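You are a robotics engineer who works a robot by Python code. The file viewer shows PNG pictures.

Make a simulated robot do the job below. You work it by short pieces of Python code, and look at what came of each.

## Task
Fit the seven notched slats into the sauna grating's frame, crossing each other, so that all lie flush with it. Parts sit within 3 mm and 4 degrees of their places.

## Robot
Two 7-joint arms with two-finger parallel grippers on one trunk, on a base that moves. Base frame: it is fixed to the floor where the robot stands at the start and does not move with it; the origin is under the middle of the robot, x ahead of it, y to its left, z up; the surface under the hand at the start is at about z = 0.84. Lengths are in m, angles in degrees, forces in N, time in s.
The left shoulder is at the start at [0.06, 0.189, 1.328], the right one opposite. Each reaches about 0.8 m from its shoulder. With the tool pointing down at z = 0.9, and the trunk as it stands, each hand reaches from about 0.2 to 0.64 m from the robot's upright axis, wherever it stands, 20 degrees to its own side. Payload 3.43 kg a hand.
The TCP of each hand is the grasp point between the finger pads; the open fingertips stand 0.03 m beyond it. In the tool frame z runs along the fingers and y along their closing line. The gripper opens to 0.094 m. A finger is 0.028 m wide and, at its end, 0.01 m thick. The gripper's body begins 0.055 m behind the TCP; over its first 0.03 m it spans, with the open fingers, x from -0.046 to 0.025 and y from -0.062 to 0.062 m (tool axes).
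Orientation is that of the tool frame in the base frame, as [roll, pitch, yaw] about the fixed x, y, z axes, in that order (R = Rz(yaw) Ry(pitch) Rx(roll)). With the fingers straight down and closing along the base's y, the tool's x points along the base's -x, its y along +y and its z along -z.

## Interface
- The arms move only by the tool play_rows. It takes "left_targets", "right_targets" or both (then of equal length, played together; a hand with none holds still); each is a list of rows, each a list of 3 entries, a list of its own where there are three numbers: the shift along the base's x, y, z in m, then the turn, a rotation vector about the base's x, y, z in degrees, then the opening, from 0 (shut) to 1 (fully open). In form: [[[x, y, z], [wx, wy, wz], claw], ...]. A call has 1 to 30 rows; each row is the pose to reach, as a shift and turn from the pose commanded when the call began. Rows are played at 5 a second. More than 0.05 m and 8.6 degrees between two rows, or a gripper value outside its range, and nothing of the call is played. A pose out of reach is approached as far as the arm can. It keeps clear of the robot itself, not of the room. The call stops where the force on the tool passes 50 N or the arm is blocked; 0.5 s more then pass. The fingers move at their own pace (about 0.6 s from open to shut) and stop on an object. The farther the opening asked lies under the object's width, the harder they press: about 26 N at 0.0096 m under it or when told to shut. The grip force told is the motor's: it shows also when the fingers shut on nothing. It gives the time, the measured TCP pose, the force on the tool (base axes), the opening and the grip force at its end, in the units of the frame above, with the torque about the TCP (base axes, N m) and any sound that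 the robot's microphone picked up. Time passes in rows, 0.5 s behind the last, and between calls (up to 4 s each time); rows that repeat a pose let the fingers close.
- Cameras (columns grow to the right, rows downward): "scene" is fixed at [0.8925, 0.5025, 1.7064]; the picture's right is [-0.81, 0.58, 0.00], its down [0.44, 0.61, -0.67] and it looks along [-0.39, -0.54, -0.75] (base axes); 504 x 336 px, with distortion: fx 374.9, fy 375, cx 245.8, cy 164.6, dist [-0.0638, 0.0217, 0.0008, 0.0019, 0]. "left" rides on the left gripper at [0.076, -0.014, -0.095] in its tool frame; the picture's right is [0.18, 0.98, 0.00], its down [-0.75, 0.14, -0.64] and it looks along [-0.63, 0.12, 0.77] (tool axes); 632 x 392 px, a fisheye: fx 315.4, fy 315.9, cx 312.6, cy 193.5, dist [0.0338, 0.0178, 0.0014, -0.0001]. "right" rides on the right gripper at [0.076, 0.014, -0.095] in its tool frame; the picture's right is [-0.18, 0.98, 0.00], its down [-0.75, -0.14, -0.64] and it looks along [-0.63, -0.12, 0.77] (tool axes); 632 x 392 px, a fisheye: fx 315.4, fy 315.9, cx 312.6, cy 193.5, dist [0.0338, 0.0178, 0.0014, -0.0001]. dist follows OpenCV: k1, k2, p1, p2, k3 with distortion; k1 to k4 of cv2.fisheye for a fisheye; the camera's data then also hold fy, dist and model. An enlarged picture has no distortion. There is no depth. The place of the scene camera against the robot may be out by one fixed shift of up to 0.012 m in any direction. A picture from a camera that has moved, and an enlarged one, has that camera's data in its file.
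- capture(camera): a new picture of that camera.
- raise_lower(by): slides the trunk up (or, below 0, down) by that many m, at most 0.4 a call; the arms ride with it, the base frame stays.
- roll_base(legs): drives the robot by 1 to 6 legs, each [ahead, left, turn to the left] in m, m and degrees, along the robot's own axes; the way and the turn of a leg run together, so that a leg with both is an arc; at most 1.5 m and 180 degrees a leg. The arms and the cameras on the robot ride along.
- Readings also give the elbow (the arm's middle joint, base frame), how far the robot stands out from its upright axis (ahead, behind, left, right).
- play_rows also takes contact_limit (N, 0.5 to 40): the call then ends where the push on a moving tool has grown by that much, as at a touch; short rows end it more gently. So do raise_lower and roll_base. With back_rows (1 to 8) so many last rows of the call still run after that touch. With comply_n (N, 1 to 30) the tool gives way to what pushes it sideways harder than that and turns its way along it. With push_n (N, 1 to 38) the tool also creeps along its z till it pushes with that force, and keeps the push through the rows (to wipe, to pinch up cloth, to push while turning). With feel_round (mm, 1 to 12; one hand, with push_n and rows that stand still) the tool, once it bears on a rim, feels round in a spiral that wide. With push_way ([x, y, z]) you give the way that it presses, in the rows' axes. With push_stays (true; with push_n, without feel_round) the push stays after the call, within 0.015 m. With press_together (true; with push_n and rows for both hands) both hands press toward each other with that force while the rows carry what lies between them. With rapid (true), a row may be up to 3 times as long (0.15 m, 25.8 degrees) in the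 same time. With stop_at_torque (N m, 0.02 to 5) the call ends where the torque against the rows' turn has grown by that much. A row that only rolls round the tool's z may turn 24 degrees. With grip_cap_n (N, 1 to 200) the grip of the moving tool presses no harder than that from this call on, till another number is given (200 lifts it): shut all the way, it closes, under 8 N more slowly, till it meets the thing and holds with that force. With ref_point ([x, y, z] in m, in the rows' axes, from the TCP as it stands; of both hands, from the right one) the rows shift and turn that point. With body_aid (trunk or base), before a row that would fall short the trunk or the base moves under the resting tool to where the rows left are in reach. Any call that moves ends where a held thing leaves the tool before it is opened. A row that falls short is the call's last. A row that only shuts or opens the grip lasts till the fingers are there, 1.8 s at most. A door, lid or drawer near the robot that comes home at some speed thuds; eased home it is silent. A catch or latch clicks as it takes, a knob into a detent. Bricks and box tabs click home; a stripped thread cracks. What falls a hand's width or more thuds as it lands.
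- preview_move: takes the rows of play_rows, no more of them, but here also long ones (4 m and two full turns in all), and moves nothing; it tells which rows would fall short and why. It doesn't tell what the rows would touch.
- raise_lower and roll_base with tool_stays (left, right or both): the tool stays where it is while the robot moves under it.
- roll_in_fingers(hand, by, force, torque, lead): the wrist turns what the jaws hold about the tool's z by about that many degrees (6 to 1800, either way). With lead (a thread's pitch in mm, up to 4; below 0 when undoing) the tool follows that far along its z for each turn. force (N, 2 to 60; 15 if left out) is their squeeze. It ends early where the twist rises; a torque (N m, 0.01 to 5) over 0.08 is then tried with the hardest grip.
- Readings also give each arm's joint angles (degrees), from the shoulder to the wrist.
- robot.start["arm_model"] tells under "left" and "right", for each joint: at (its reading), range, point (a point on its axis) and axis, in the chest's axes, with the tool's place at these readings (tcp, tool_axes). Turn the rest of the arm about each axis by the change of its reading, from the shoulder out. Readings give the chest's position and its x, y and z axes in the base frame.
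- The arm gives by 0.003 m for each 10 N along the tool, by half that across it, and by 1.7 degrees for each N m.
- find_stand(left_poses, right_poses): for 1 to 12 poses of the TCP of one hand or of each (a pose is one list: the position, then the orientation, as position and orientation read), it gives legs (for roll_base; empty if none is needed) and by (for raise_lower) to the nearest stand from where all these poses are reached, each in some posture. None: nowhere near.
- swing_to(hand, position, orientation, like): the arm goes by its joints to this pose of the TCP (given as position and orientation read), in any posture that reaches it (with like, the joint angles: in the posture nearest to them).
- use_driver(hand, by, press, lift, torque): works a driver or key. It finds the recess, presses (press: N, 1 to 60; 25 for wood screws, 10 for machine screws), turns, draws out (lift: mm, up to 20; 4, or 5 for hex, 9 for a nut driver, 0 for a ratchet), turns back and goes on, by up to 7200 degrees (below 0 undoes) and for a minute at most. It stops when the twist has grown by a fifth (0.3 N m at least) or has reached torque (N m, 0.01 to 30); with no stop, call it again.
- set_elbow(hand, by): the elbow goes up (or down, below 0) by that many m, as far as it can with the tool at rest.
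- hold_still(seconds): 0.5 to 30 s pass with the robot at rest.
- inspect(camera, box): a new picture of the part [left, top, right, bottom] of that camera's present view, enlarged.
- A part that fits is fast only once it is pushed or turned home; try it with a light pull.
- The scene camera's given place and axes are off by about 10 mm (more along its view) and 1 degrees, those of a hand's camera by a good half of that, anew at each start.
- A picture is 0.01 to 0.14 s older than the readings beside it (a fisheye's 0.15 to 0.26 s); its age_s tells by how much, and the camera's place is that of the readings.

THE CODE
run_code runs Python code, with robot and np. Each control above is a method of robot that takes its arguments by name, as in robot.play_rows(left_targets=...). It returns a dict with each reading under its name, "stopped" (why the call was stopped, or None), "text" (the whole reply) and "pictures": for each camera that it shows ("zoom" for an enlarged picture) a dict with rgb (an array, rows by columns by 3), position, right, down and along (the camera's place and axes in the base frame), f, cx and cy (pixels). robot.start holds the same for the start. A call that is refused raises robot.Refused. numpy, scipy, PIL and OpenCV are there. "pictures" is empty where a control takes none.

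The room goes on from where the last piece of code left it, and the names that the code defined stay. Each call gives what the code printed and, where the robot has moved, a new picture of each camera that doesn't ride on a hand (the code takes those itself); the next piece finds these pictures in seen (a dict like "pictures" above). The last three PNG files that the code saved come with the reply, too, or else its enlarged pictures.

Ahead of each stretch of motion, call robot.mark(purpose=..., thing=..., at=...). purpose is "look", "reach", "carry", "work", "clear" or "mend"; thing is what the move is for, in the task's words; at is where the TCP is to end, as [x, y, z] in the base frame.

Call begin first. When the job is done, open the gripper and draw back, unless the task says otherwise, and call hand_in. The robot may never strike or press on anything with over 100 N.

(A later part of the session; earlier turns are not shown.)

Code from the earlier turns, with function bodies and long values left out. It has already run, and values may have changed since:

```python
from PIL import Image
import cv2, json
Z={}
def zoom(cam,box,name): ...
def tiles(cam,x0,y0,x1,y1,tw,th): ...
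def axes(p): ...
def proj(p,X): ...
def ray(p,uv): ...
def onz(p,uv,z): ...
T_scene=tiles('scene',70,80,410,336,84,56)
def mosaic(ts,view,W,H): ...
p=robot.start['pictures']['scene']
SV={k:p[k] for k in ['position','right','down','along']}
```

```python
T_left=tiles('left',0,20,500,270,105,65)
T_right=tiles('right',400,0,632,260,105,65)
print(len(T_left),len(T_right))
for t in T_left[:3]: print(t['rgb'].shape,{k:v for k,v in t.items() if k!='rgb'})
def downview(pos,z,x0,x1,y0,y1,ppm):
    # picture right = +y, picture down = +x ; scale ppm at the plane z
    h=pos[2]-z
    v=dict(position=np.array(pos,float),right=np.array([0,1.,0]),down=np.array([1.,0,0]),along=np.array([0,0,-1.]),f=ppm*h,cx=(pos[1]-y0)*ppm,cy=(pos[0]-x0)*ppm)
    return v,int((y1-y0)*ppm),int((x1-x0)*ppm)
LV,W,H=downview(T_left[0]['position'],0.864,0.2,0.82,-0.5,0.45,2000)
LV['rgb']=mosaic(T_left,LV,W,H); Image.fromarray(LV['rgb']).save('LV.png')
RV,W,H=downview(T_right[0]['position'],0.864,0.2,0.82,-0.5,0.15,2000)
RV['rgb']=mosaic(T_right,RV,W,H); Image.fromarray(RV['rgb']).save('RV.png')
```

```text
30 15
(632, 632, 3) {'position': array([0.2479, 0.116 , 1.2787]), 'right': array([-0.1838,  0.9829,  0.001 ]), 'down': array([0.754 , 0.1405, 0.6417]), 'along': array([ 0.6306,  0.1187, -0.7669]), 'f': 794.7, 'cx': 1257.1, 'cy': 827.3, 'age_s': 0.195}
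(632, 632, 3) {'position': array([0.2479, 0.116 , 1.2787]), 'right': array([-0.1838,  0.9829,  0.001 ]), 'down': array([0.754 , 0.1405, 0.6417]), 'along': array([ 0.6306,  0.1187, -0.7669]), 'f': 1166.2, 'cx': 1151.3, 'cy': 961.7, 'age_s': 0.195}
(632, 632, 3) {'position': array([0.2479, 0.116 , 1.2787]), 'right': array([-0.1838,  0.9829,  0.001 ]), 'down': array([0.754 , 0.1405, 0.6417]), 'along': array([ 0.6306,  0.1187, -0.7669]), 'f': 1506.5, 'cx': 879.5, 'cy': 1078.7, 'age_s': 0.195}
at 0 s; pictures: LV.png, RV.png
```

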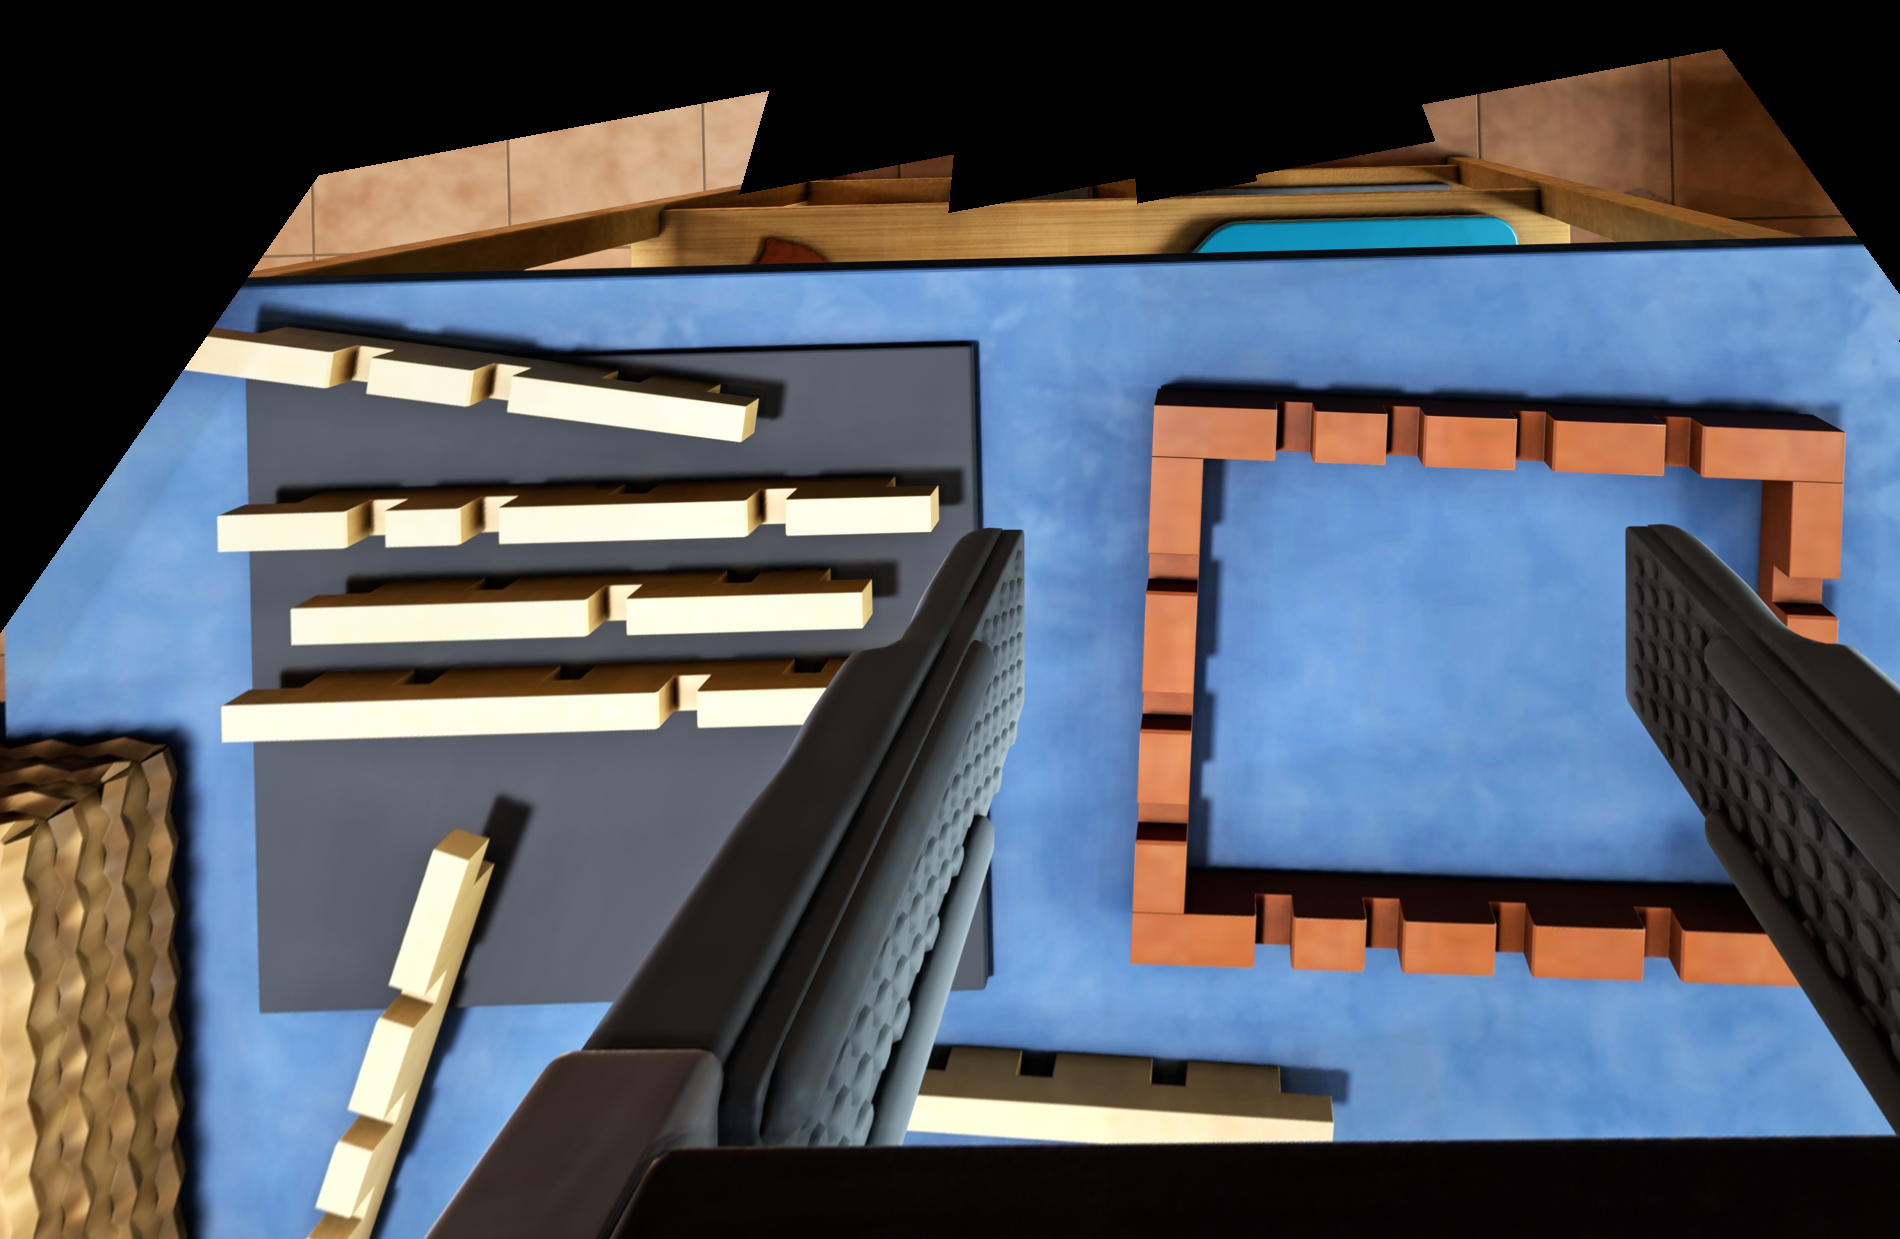

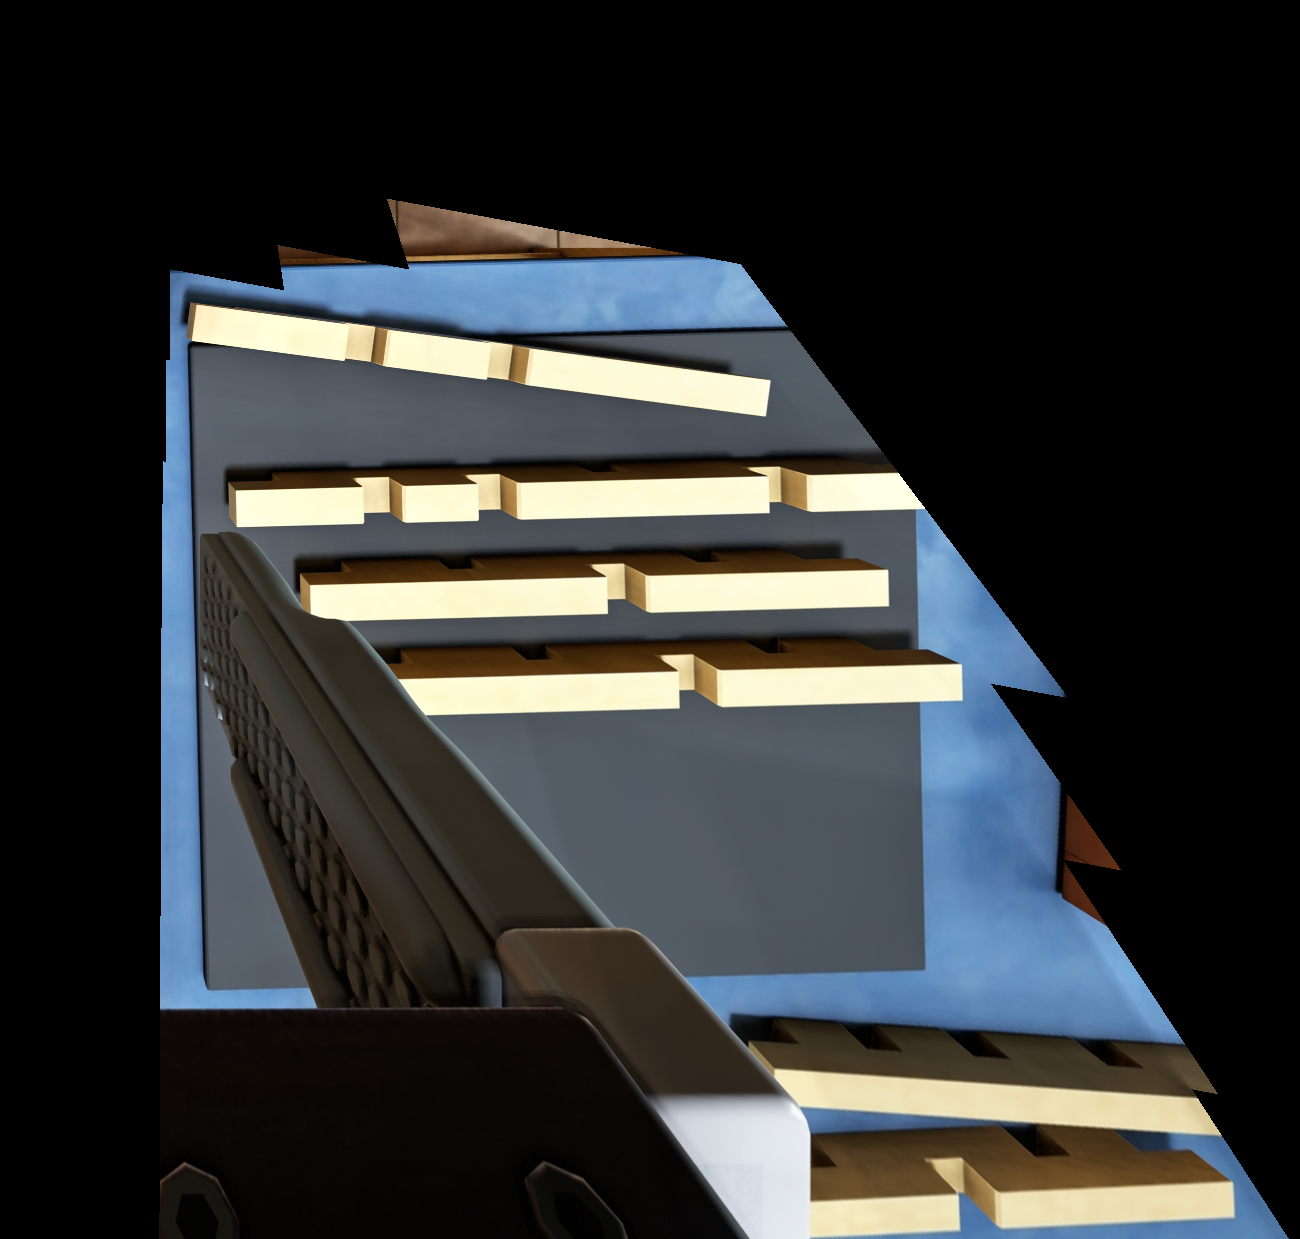

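View /workdir/runs/start0/LV.png

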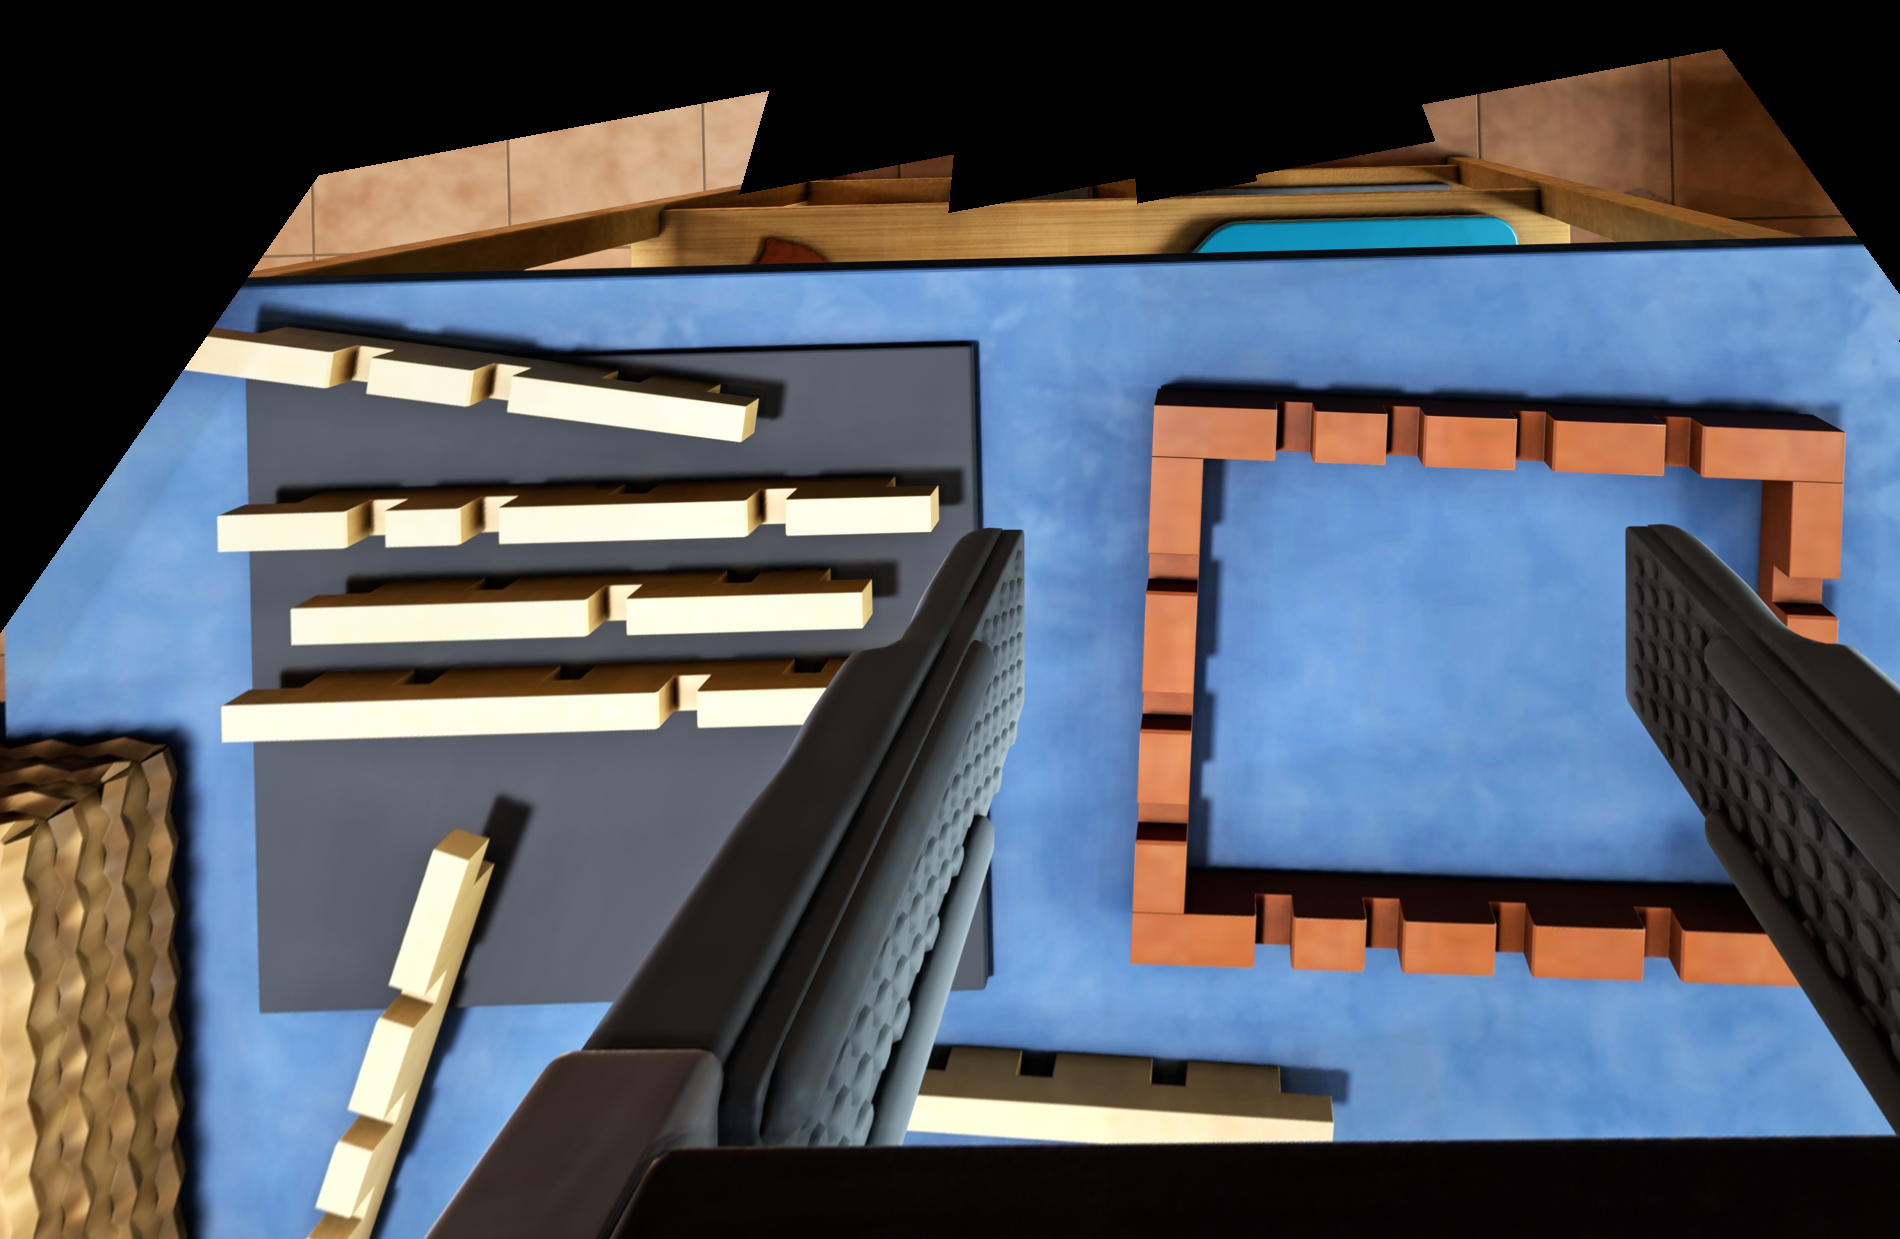

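View /workdir/runs/start0/RV.png

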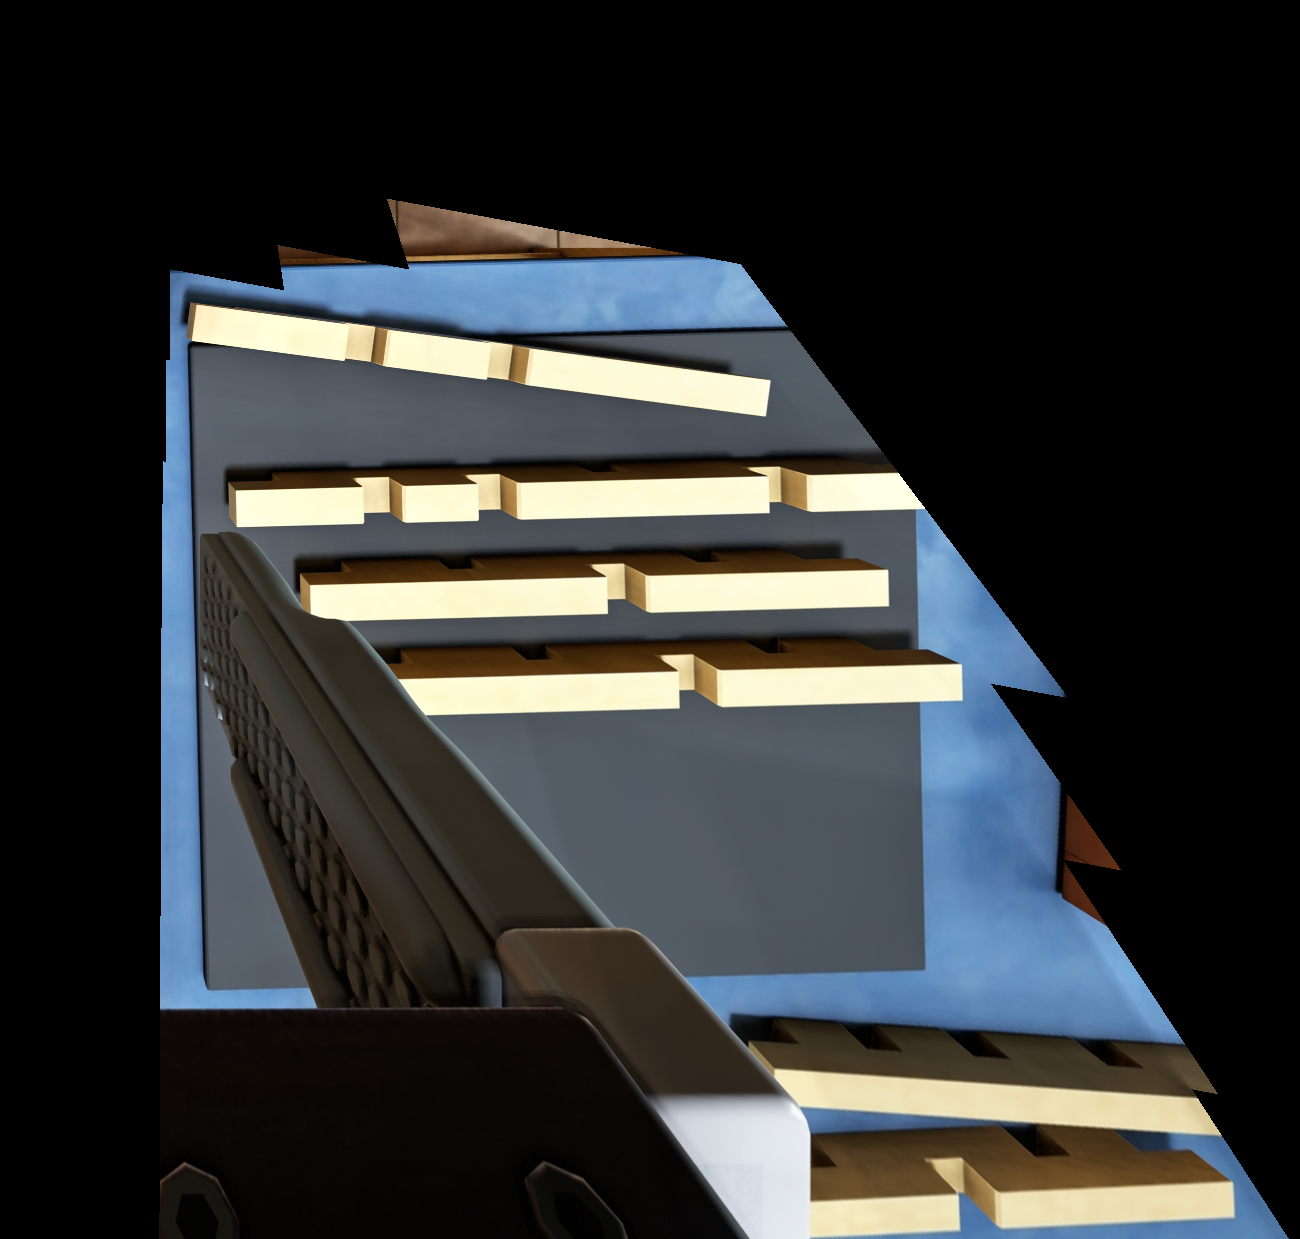

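```python
from scipy.optimize import least_squares
from scipy.spatial.transform import Rotation as Rot
def orth(A):
    u,s,vt=np.linalg.svd(A); return u@vt
SV.update(cam='scene',Rn=orth(axes(T_scene[0])))
LV.update(cam='left',Rn=orth(axes(T_left[0])))
RV.update(cam='right',Rn=orth(axes(T_right[0])))
def cproj(v,X,P):
    c=P['cam_'+v['cam']]; Rn=v['Rn']; pos=v['position']
    if 'dpose' in v and v['dpose'] in P:
        dq=P[v['dpose']]; X=(X-pos-dq[:3])@Rot.from_rotvec(dq[3:]).as_matrix()+pos
    q=(X-pos)@Rn.T-c[:3]
    q=q@Rot.from_rotvec(c[3:6]).as_matrix()
    return proj(v,pos+q@Rn)
def cpos(v,P): return v['position']+P['cam_'+v['cam']][:3]@v['Rn']
def pose_T(q):
    # x,y,ztop,yaw,(pitch,roll)
    e=[q[5] if len(q)>4 else 0,q[4] if len(q)>4 else 0,q[3]]
    return Rot.from_euler('xyz',e).as_matrix(),np.array(q[:3])
# slat local: u along length (from its 'start' end to 'far' end; centred), v across, z=0 at top
SL={'A':('s',[1,1,-1]),'C':('s',[-1,1,-1]),'E':('s',[1,1,1]),'F':('s',[-1,-1,-1]),
    'B':('l',[1,1,-1,1]),'D':('l',[-1,1,-1,-1]),'G':('l',[-1,1,-1,1])}
P=dict(cam_scene=np.zeros(6),cam_left=np.zeros(6),cam_right=np.zeros(6),
  dim=np.array([0.279,0.348,0.018,0.025]), # Ls, Ll, w, rail
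  fr=np.array([0.545,0.245,0.87,-0.04]),
  A=np.array([0.38,-0.26,0.87,np.radians(82.5)]),B=np.array([0.45,-0.21,0.87,np.radians(91.6)]),C=np.array([0.5,-0.21,0.87,np.radians(91.6)]),
  D=np.array([0.55,-0.2,0.87,np.radians(-88.4)]),E=np.array([0.74,-0.3,0.87,np.radians(-18)]),F=np.array([0.76,0.03,0.87,np.radians(-93)]),G=np.array([0.82,-0.05,0.87,np.radians(-88)]))
pts=[]
def sp(v,n,su,sv,uv): pts.append((v,n,su,sv,np.array(uv,float)))
# for u along +y : v = -x (near side is +v); for u along -y: v=+x
for n,a in dict(A=[(884,112),(910,102),(1112,419),(1138,406)],B=[(769,189),(795,177),(1147,573),(1176,557)],C=[(729,255),(756,242),(1027,572),(1056,556)],
   D=[(623,254),(651,241),(989,664),(1020,648)],F=[(510,766),(545,749),(783,1286),(823,1264)],G=[(257,665),(291,647),(640,1235),(677,1213)]).items():
    s=1 if n in 'ABC' else -1
    for (su,sv),uv in zip([(-1,-1),(-1,1),(1,-1),(1,1)],a): sp(SV,n,s*su,s*sv,uv)
sp(SV,'E',1,1,(78,548));sp(SV,'E',1,-1,(78,522));sp(SV,'E',-1,1,(641,423));sp(SV,'E',-1,-1,(638,400))
def sp2(v,n,ye,side,uv):
    s=1 if n in 'ABC' else -1
    sp(v,n,s*ye,s*(1 if side=='n' else -1),uv)
for a in [('A',1,'f',(741,443)),('A',1,'n',(746,406)),('B',-1,'f',(218,552)),('B',-1,'n',(218,516)),('B',1,'f',(931,532)),('B',1,'n',(931,497)),('C',-1,'f',(291,645)),('C',-1,'n',(291,609)),('C',1,'f',(863,628)),('C',1,'n',(862,592)),('D',-1,'f',(222,742)),('D',-1,'n',(222,706)),('F',1,'n',(1333,1125))]: sp2(LV,*a)
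sp(LV,'E',-1,-1,(436,848));sp(LV,'E',-1,1,(470,858))
for a in [('A',-1,'n',(196,305)),('A',-1,'f',(192,341)),('A',1,'n',(770,380)),('A',1,'f',(766,416)),('B',-1,'n',(236,491)),('B',-1,'f',(237,527)),('C',-1,'n',(310,585)),('C',-1,'f',(311,620)),('C',1,'n',(888,570)),('C',1,'f',(888,606)),('D',1,'n',(962,664)),('D',1,'f',(962,700)),('F',-1,'n',(776,1069)),('F',-1,'f',(774,1104)),('G',1,'n',(1233,1182)),('G',1,'f',(1234,1217))]: sp2(RV,*a)
fpts=[(SV,-1,-1,0,(1392,677)),(SV,-1,1,0,(1955,1297)),(SV,1,-1,0,(869,961)),(SV,-1,-1,1,(1380,737)),(SV,-1,1,1,(1858,1277)),(SV,1,-1,1,(954,974)),
(LV,-1,-1,0,(1155,405)),(LV,-1,1,0,(1845,432)),(LV,1,-1,0,(1131,963)),(LV,-1,-1,1,(1204,458)),(LV,-1,1,1,(1792,481)),(LV,1,-1,1,(1185,913))]
def pack(P,keys): return np.concatenate([P[k] for k in keys])
def unpack(x,P,keys):
    Q=dict(P); i=0
    for k in keys: n=len(P[k]); Q[k]=x[i:i+n].copy(); i+=n
    return Q
def campri(Q):
    return np.concatenate([Q['cam_scene']/np.array([.01,.01,.014,.012,.012,.012]),Q['cam_left']/np.array([.004,.004,.005,.007,.007,.007]),Q['cam_right']/np.array([.004,.004,.005,.007,.007,.007])])
keys=list(P.keys())
def res(x):
    Q=unpack(x,P,keys); r=[]; Ls,Ll,w,e=Q['dim']
    for v,n,su,sv,uv in pts:
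        R,t=pose_T(Q[n]); L=Ls if SL[n][0]=='s' else Ll
        r.append(cproj(v,R@[su*L/2,sv*w/2,0]+t,Q)-uv)
    R,t=pose_T(Q['fr'])
    for v,sx,sy,i,uv in fpts: r.append(cproj(v,R@[sx*(Ls/2-i*e),sy*(Ll/2-i*e),0]+t,Q)-uv)
    r.append(campri(Q))
    r.append([(Q['F'][2]-Q['G'][2])/.0002,(Q['B'][2]-Q['C'][2])/.0002,(Q['D'][2]-Q['C'][2])/.0002])
    return np.concatenate(r)
s=least_squares(res,pack(P,keys),x_scale=0.01); P=unpack(s.x,P,keys)
np.set_printoptions(precision=4,suppress=True,linewidth=160)
for k in P: print(k,P[k], np.degrees(P[k][3]) if k in list('ABCDEFG')+['fr'] else '')
print(np.round(s.fun,1))
```

```text
cam_scene [ 0.0024 -0.0024 -0.0084 -0.0145 -0.0087 -0.0091] 
cam_left [-0.0015  0.0002 -0.0059  0.0032  0.0044  0.0093] 
cam_right [ 0.0019 -0.001   0.0064 -0.0084 -0.0036  0.0039] 
dim [0.2805 0.3514 0.0174 0.0257] 
fr [ 0.5477  0.2471  0.862  -0.0467] -2.6783697970812184
A [ 0.386  -0.2656  0.8676  1.4366] 82.31127730219812
B [ 0.4539 -0.2091  0.8679  1.5909] 91.15159898178172
C [ 0.5006 -0.2084  0.8679  1.5918] 91.20401014720245
D [ 0.5474 -0.2076  0.8678 -1.5507] -88.84853115312869
E [ 0.7436 -0.3083  0.8734 -0.3139] -17.98545821815156
F [ 0.7631  0.0264  0.8606 -1.6465] -94.33876784193025
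G [ 0.8174 -0.0596  0.8607 -1.5278] -87.53576149058594
[-0.4 -1.9  0.4 -0.5 -2.5  0.   1.1  1.7 -0.3 -1.4 -0.2 -1.3  0.7  1.2 -0.1  0.9  0.6 -0.1  0.6  0.2 -0.   0.2 -0.2 -0.1  0.5 -0.3  0.1  0.1  0.8  1.2 -0.1
 -0.3  0.5  0.6  1.2  1.5 -0.6 -1.  -0.3 -1.4  0.7  1.4  0.9  1.5 -1.4  1.1 -0.2 -2.9 -2.8 -0.  -3.6  0.1  4.6  1.3  1.6  0.7  0.  -1.9 -0.3  0.4  0.6  0.4
 -0.1  1.1  0.4 -0.2 -0.4 -0.2  1.4  0.1  0.7  0.8 -1.4 -0.4 -1.2  0.5 -0.2 -0.1 -0.9  0.6  1.1  0.6 -1.  -1.2 -0.8 -0.6  1.   0.7  0.3  0.2  0.4  0.  -0.6
 -0.5 -0.4 -0.3 -0.5 -0.6  0.1 -0.3 -0.1  0.3 -0.3  0.1  0.3 -0.2 -0.3  0.3  0.2 -0.1  0.2  0.8 -0.6  0.1  0.   0.1  0.2 -0.6 -1.7 -1.2  0.4 -0.3  1.  -2.2
  0.6  0.8  0.2 -0.5 -1.5  1.4  0.8  0.7 -0.5  0.8  1.  -1.2  0.4  0.5  0.4  0.3  0.1 -0.6  0.2 -0.2 -0.6 -1.2 -0.7 -0.8 -0.4  0.  -1.2  0.5  0.6  1.3  0.5
 -0.3  1.3 -1.2 -0.5  0.6 -0.5  0.2 -0.5]
at 0 s; pictures: none, as the robot has not moved
```

```python
def crop(v,box,s,name):
    im=Image.fromarray(v['rgb']).crop(box); im=im.resize((int(im.width*s),int(im.height*s)),Image.BICUBIC); im.save(name); return im
crop(SV,(60,380,680,600),2.4,'c1.png')
crop(LV,(880,860,1560,1160),2.2,'c2.png')
crop(RV,(200,440,700,730),3,'c3.png')
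```

```text
at 0 s; pictures: c1.png, c2.png, c3.png
```

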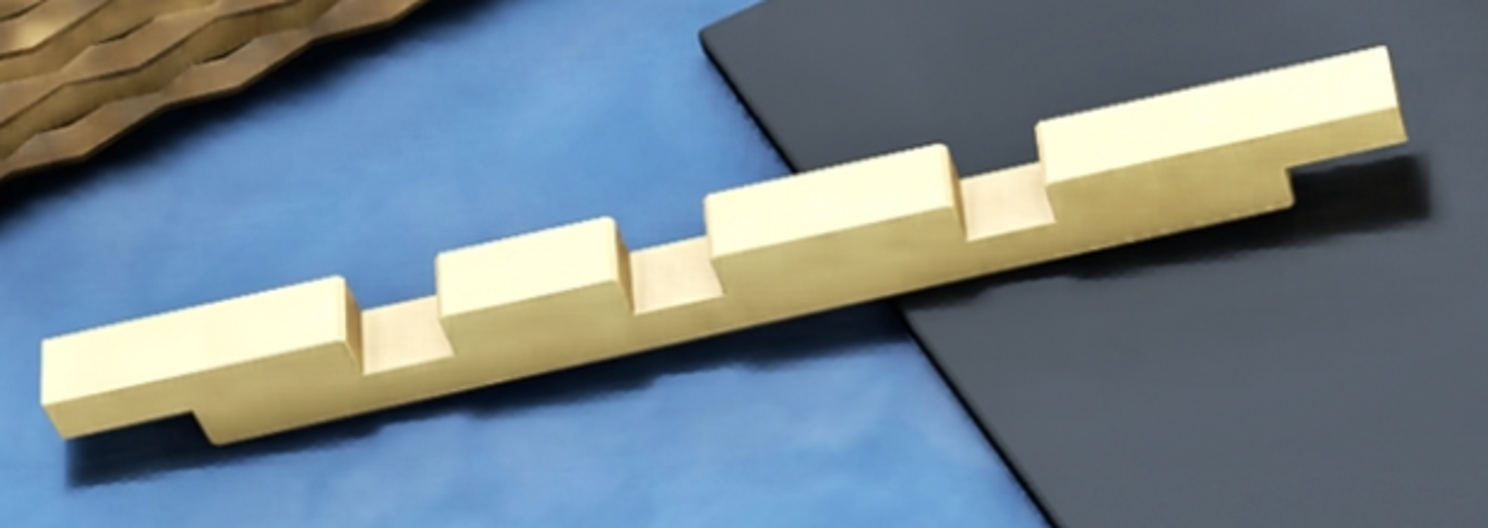

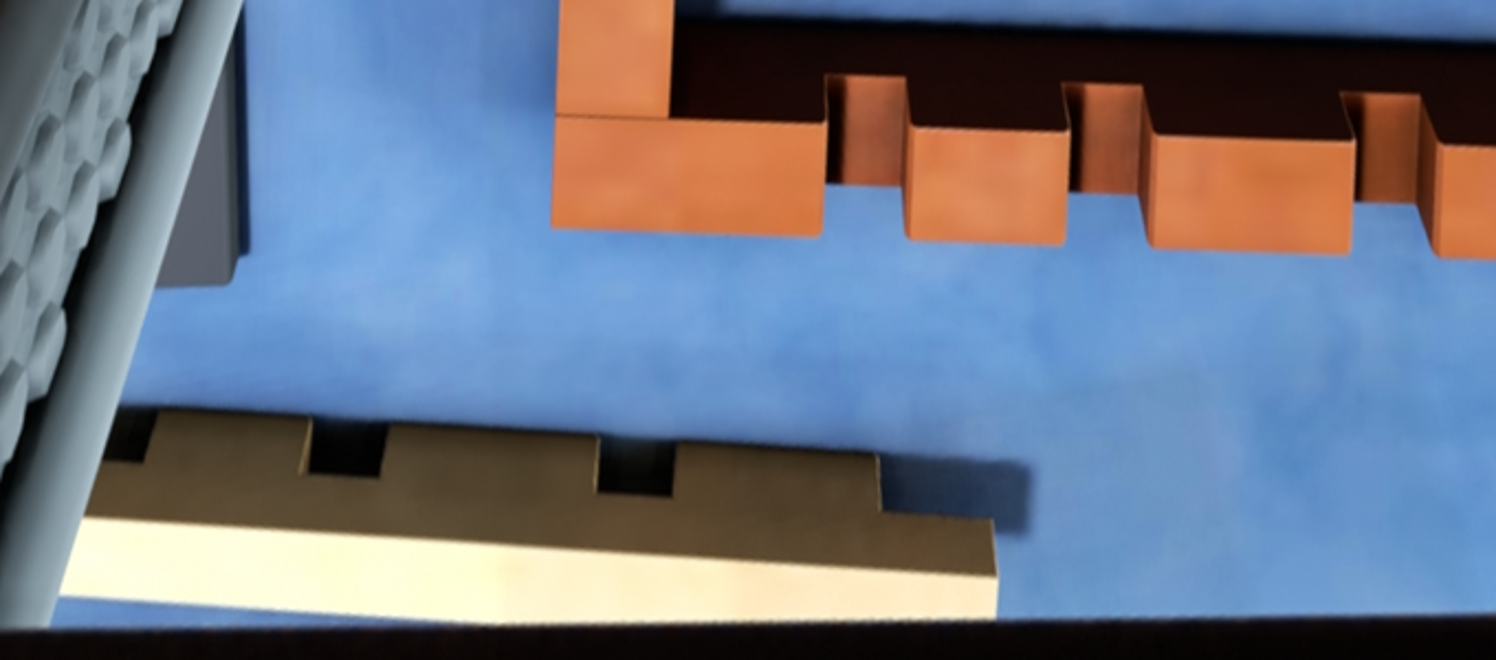

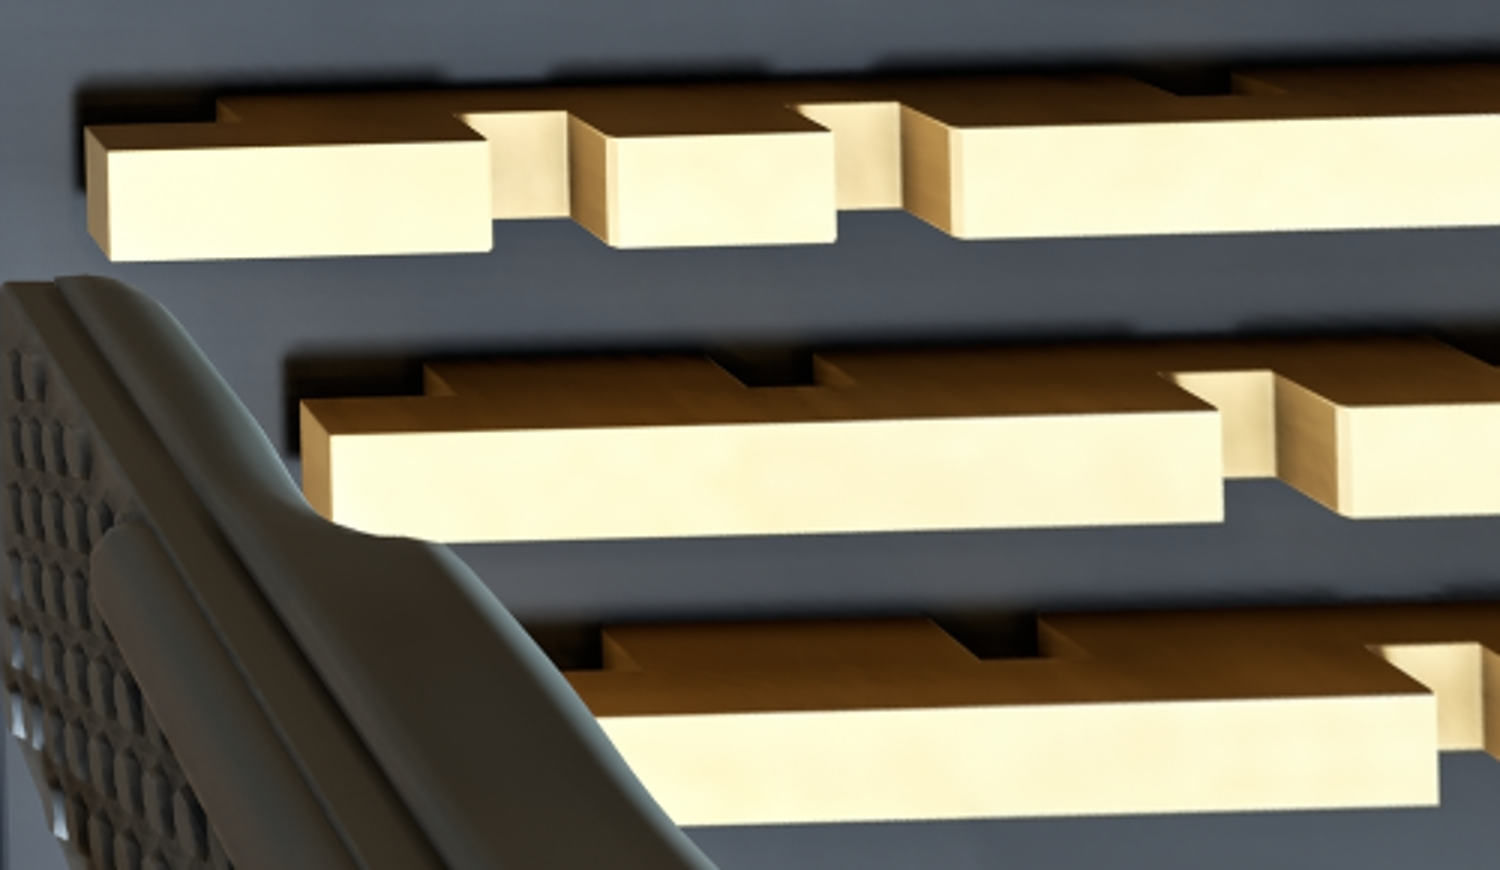

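```python
P['dim']=np.array([0.2805,0.3514,0.0174,0.0257,0.025,0.0182,0.0262,0.025]) # Ls Ll w rail h notch lap hf
P['nx']=np.array([0.0838,0.153,0.2098])-0.14025
P['ny']=np.array([0.0713,0.127,0.1933,0.2688])-0.1757
P['E']=np.r_[P['E'][:2],0.866,P['E'][3],0.04,0.]
CH=0.0015
def bar(L,w,h,n,notches,lap,ends=True):
    """edges (N,2,3), weights, boxes in local coordinates, top at z=0"""
    E=[];W=[];Bx=[]
    def add(a,b,wt=1.): E.append([a,b]);W.append(wt)
    tops=[u for u,s in notches if s>0]; bots=[u for u,s in notches if s<0]
    tb=[-L/2]+[x for u in tops for x in (u-n/2,u+n/2)]+[L/2]
    bb=[-L/2+lap]+[x for u in bots for x in (u-n/2,u+n/2)]+[L/2-lap]
    m=-h/2
    for i in range(0,len(tb),2):
        a,b=tb[i],tb[i+1]; Bx.append([[a,-w/2,m],[b,w/2,0]])
        for v in (-w/2,w/2): add([a+CH,v,0],[b-CH,v,0])
    for i in range(0,len(bb),2):
        a,b=bb[i],bb[i+1]; Bx.append([[a,-w/2,-h],[b,w/2,m]])
        for v in (-w/2,w/2): add([a+CH,v,-h],[b-CH,v,-h],0.3)
    for u,s in notches:
        z1=-CH*1.3 if s>0 else -h+CH*1.3
        for v in (-w/2,w/2):
            add([u-n/2,v,m],[u+n/2,v,m])
            for a in (u-n/2,u+n/2): add([a,v,m],[a,v,z1])
        if s>0:
            for a in (u-n/2,u+n/2): add([a,-w/2,m],[a,w/2,m],0.6)
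    if ends:
        for sg in (-1,1):
            a=sg*L/2; b=sg*(L/2-lap)
            add([a,-w/2,0],[a,w/2,0]); 
            if lap>0: add([a,-w/2,m],[a,w/2,m])
            for v in (-w/2,w/2):
                add([a,v,0],[a,v,m if lap>0 else -h])
                if lap>0: add([a,v,m],[b,v,m]); add([b,v,m],[b,v,-h+CH*1.3])
    return np.array(E),np.array(W),np.array(Bx)
def model(name,Q):
    Ls,Ll,w,e,h,n,lap,hf=Q['dim']
    if name!='fr':
        k,sg=SL[name]
        return bar(Ls if k=='s' else Ll,w,h,n,list(zip(Q['nx'] if k=='s' else Q['ny'],sg)),lap)
    Es=[];Ws=[];Bs=[]
    for s in (-1,1):
        E,W,B=bar(Ll,e,hf,n,[(u,1) for u in Q['ny']],0)
        f=lambda A:np.stack([A[...,1]+s*(Ls-e)/2,A[...,0],A[...,2]],-1)
        Es.append(f(E));Ws.append(W);Bs.append(f(B))
        E,W,B=bar(Ls-2*e,e,hf,n,[(u,1) for u in Q['nx']],0,ends=False)
        f=lambda A:np.stack([A[...,0],A[...,1]+s*(Ll-e)/2,A[...,2]],-1)
        Es.append(f(E));Ws.append(W);Bs.append(f(B))
    return np.concatenate(Es),np.concatenate(Ws),np.concatenate(Bs)
def objpose(v,name,Q):
    spec=v['objs'][name]
    if callable(spec): return spec(Q)
    return pose_T(Q[spec])
def occluded(X,C,v,Q,mods):
    occ=np.zeros(len(X),bool)
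    items=[(objpose(v,nm,Q),mods[nm][2]) for nm in v['objs']]+v.get('occl',[])
    for (R,t),B in items:
        o=(X-t)@R; d=(C-X)@R; d=np.where(np.abs(d)<1e-9,1e-9,d)
        lo=B[:,0]+np.array([1,1,-.01])*2e-4; hi=B[:,1]-np.array([1,1,1])*2e-4
        t1=(lo[None]-o[:,None])/d[:,None]; t2=(hi[None]-o[:,None])/d[:,None]
        tn=np.minimum(t1,t2).max(-1); tf=np.maximum(t1,t2).min(-1)
        occ|=((tf>np.maximum(tn,0))&(tn<1)).any(1)
    return occ
def prep(v):
    if 'fl' not in v:
        v['fl']=cv2.GaussianBlur((v['rgb'].astype(np.float32)/255)**v.get('gam',1.4),(0,0),v.get('sig',0.9))
        m=(v['rgb'].sum(2)>0).astype(np.uint8)
        m=cv2.morphologyEx(m,cv2.MORPH_CLOSE,np.ones((15,15),np.uint8))
        for poly in v.get('mask',[]): cv2.fillPoly(m,[np.array(poly,np.int32)],0)
        v['ok']=cv2.erode(m,np.ones((9,9),np.uint8),borderValue=0)
def measure(v,Q,rad,step=0.003):
    prep(v); mods={nm:model(nm,Q) for nm in v['objs']}; C=cpos(v,Q); out={}
    H,Wd=v['ok'].shape
    for nm in v['objs']:
        if nm in v.get('skip',[]): continue
        E,W,B=mods[nm]; R,t=objpose(v,nm,Q)
        ln=np.linalg.norm(E[:,1]-E[:,0],axis=1); idx=[];ts=[]
        for i,l in enumerate(ln):
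            k=max(3,int(l/step/(2 if l>0.03 else 1))); mg=min(0.25,0.002/l)
            idx+= [i]*k; ts+=list(np.linspace(mg,1-mg,k))
        idx=np.array(idx);ts=np.array(ts)
        X=(E[idx,0]+(E[idx,1]-E[idx,0])*ts[:,None])@R.T+t; D=((E[idx,1]-E[idx,0])/ln[idx,None])@R.T
        uv=cproj(v,X,Q); tg=cproj(v,X+D*1e-3,Q)-uv; tl=np.linalg.norm(tg,axis=1); tg/=np.maximum(tl,1e-9)[:,None]
        nr=np.stack([-tg[:,1],tg[:,0]],1)
        ok=((X-C)@v['along']>0.02)&(uv[:,0]>5)&(uv[:,0]<Wd-6)&(uv[:,1]>5)&(uv[:,1]<H-6)&(tl*ln[idx]*1e3>7)
        ok[ok]=v['ok'][uv[ok,1].astype(int),uv[ok,0].astype(int)]>0
        ok[ok]=~occluded(X[ok],C,v,Q,mods)
        if ok.sum()==0: continue
        idx,ts,uv,tg,nr=idx[ok],ts[ok],uv[ok],tg[ok],nr[ok]
        s=np.arange(-rad-1,rad+1.01,0.5); prof=0
        for a in (-1.5,0,1.5):
            g=(uv[:,None]+nr[:,None]*s[None,:,None]+tg[:,None]*a).astype(np.float32)
            prof=prof+cv2.remap(v['fl'],g[...,0],g[...,1],cv2.INTER_LINEAR)/3
        gr=np.linalg.norm(prof[:,2:]-prof[:,:-2],axis=2); sc=s[1:-1]
        pk=np.zeros_like(gr); pk[:,1:-1]=gr[:,1:-1]*((gr[:,1:-1]>=gr[:,2:])&(gr[:,1:-1]>gr[:,:-2]))
        j=np.argmax(pk*np.exp(-0.5*(sc/(rad*0.6))**2),1); j=np.clip(j,1,len(sc)-2); ar=np.arange(len(j))
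        a,b,c=gr[ar,j-1],gr[ar,j],gr[ar,j+1]
        off=sc[j]+0.5*np.clip(0.5*(a-c)/np.minimum(a-2*b+c,-1e-9),-1,1)
        good=pk[ar,j]>0.012
        wt=W[idx]*np.clip(b/0.06,0,1)
        out[nm]=dict(idx=idx[good],ts=ts[good],p=(uv+nr*off[:,None])[good],n=nr[good],w=wt[good],uv=uv[good])
    return out
def eres(v,M,Q,mods):
    r=[]
    for nm,m in M.items():
        E=mods[nm][0]; R,t=objpose(v,nm,Q)
        X=(E[m['idx'],0]+(E[m['idx'],1]-E[m['idx'],0])*m['ts'][:,None])@R.T+t
        r.append(((cproj(v,X,Q)-m['p'])*m['n']).sum(1))
    return np.concatenate(r) if r else np.zeros(0)
def fit(views,P,keys,rads,prior=None,verbose=True,wscale=0.35):
    Q=dict(P)
    for rad in rads:
        Ms=[measure(v,Q,rad*v.get('rs',1)) for v in views]
        w0=np.concatenate([m['w']*v.get('wt',1)/v.get('rs',1) for v,M in zip(views,Ms) for m in M.values()])
        rs=np.concatenate([np.full(len(m['w']),v.get('rs',1)) for v,M in zip(views,Ms) for m in M.values()])
        names=set(nm for M in Ms for nm in M); shape=any(k in keys for k in ('dim','nx','ny'))
        mods0={nm:model(nm,Q) for nm in names}
        def f(x):
            Qq=unpack(x,Q,keys); mods={nm:model(nm,Qq) for nm in names} if any(np.any(Qq[k]!=Q[k]) for k in ('dim','nx','ny')) else mods0
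            return np.concatenate([eres(v,M,Qq,mods) for v,M in zip(views,Ms)]),(prior(Qq) if prior else np.zeros(0))
        x=pack(Q,keys); r,pr=f(x)
        J=np.zeros((len(r),len(x)));Jp=np.zeros((len(pr),len(x)))
        for i in range(len(x)):
            y=x.copy();y[i]+=1e-5; r2,p2=f(y); J[:,i]=(r2-r)/1e-5; Jp[:,i]=(p2-pr)/1e-5
        dx=np.zeros(len(x))
        for it in range(12):
            rr=(r+J@dx)/rs; c=max(0.7,rad*0.25); w=w0*wscale/np.sqrt(1+(rr/c)**2)**(1 if it<3 else 2)
            A=np.vstack([J*w[:,None],Jp,np.eye(len(x))*2]); b=np.r_[-r*w,-pr,np.zeros(len(x))]
            Hs=A.T@A; dx=np.linalg.solve(Hs,A.T@b)
        Q=unpack(x+dx,Q,keys)
        if verbose: print('rad',rad,'n',len(r),'med',np.round(np.median(np.abs(r+J@dx)),2),end=' | ')
    if verbose: print()
    global SD; SD=unpack(np.sqrt(np.diag(np.linalg.inv(Hs))),Q,keys)
    return Q
def overlay(v,Q,name,box=None,s=1):
    prep(v); im=v['rgb'].copy()
    if box is None: box=(0,0,im.shape[1],im.shape[0])
    im=cv2.resize(im[box[1]:box[3],box[0]:box[2]],None,fx=s,fy=s,interpolation=cv2.INTER_CUBIC if s>=1 else cv2.INTER_AREA)
    mods={nm:model(nm,Q) for nm in v['objs']}; C=cpos(v,Q)
    for nm in v['objs']:
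        E=mods[nm][0]; R,t=objpose(v,nm,Q)
        X=np.concatenate([np.linspace(a,b,max(3,int(np.linalg.norm(b-a)/0.002))) for a,b in E])@R.T+t
        X=X[(X-C)@v['along']>0.02]
        X=X[~occluded(X,C,v,Q,mods)]
        for q in (cproj(v,X,Q)-box[:2]+0.5)*s-0.5:
            if abs(q).max()<5000: cv2.circle(im,(int(q[0]*16),int(q[1]*16)),12,(255,0,0) if nm!='fr' else (0,255,0),-1,cv2.LINE_AA,4)
    Image.fromarray(im).save(name)
for v in (SV,LV,RV): v['objs']={k:k for k in list('ABCDEFG')+['fr']}
LV['mask']=[[(985,522),(1030,525),(1030,700),(1000,830),(912,1140),(1900,1130),(1900,1240),(420,1240),(555,1048),(580,1045),(735,785),(850,645),(895,635)],[(1620,520),(1680,520),(1790,625),(1900,650),(1900,1140),(1700,840),(1620,700)]]
RV['mask']=[[(195,530),(240,528),(310,610),(350,615),(615,922),(645,925),(815,1110),(815,1240),(150,1240),(150,1005),(310,1000),(195,690)]]
def pri0(Q):
    return np.r_[campri(Q),(Q['F'][2]-Q['G'][2])/.0002,(Q['B'][2]-Q['C'][2])/.0002,(Q['D'][2]-Q['C'][2])/.0002,(Q['dim'][7]-Q['dim'][4])/.002]
import time; t0=time.time()
keys0=['cam_scene','cam_left','cam_right','dim','nx','ny','fr']+list('ABCDEFG')
P1=fit([SV,LV,RV],P,keys0,[8,6,4,3,2.5],pri0); print(time.time()-t0)
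for k in keys0: print(k,P1[k],SD[k])
overlay(SV,P1,'o1.png',(50,80,1320,720),1.3); overlay(LV,P1,'o2.png',(150,280,1900,1240),1); overlay(RV,P1,'o3.png',(150,280,1300,1240),1.2)
```

```text
rad 8 n 5297 med 0.27 | rad 6 n 5183 med 0.26 | rad 4 n 4973 med 0.23 | rad 3 n 4811 med 0.21 | rad 2.5 n 4718 med 0.2 | 
4.6012866497039795
cam_scene [-0.0035  0.0002 -0.0054 -0.0102 -0.0018 -0.0145] [0.0046 0.0043 0.0076 0.0014 0.0028 0.0031]
cam_left [-0.0011 -0.0012 -0.0069  0.0012  0.004   0.008 ] [0.0034 0.0029 0.0034 0.0012 0.0026 0.003 ]
cam_right [ 0.0023 -0.      0.0059 -0.0024 -0.0016  0.0054] [0.0037 0.003  0.0036 0.0018 0.0027 0.0031]
dim [0.2808 0.3507 0.0179 0.0258 0.0228 0.0192 0.0267 0.0239] [0.0021 0.0027 0.0002 0.0002 0.0004 0.0003 0.0005 0.0005]
nx [-0.0557  0.0141  0.0698] [0.0005 0.0003 0.0006]
ny [-0.1038 -0.0479  0.0179  0.0936] [0.0008 0.0004 0.0003 0.0008]
fr [ 0.5454  0.2459  0.8647 -0.0458] [0.0038 0.0042 0.0043 0.004 ]
A [ 0.3845 -0.2648  0.8698  1.4344] [0.0031 0.0029 0.0043 0.004 ]
B [ 0.4521 -0.2086  0.8698  1.5914] [0.0032 0.0028 0.0043 0.004 ]
C [ 0.4989 -0.2077  0.8698  1.5915] [0.0034 0.0029 0.0043 0.004 ]
D [ 0.5457 -0.2067  0.8698 -1.5502] [0.0035 0.0029 0.0043 0.004 ]
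E [ 0.7419 -0.3095  0.8641 -0.3273  0.0878 -0.027 ] [0.0046 0.0035 0.0044 0.0066 0.007  0.0448]
F [ 0.7602  0.0259  0.8618 -1.6482] [0.0046 0.0035 0.0043 0.0041]
G [ 0.8148 -0.0588  0.8618 -1.5311] [0.0049 0.0034 0.0044 0.004 ]
at 0 s; pictures: o1.png, o2.png, o3.png
```

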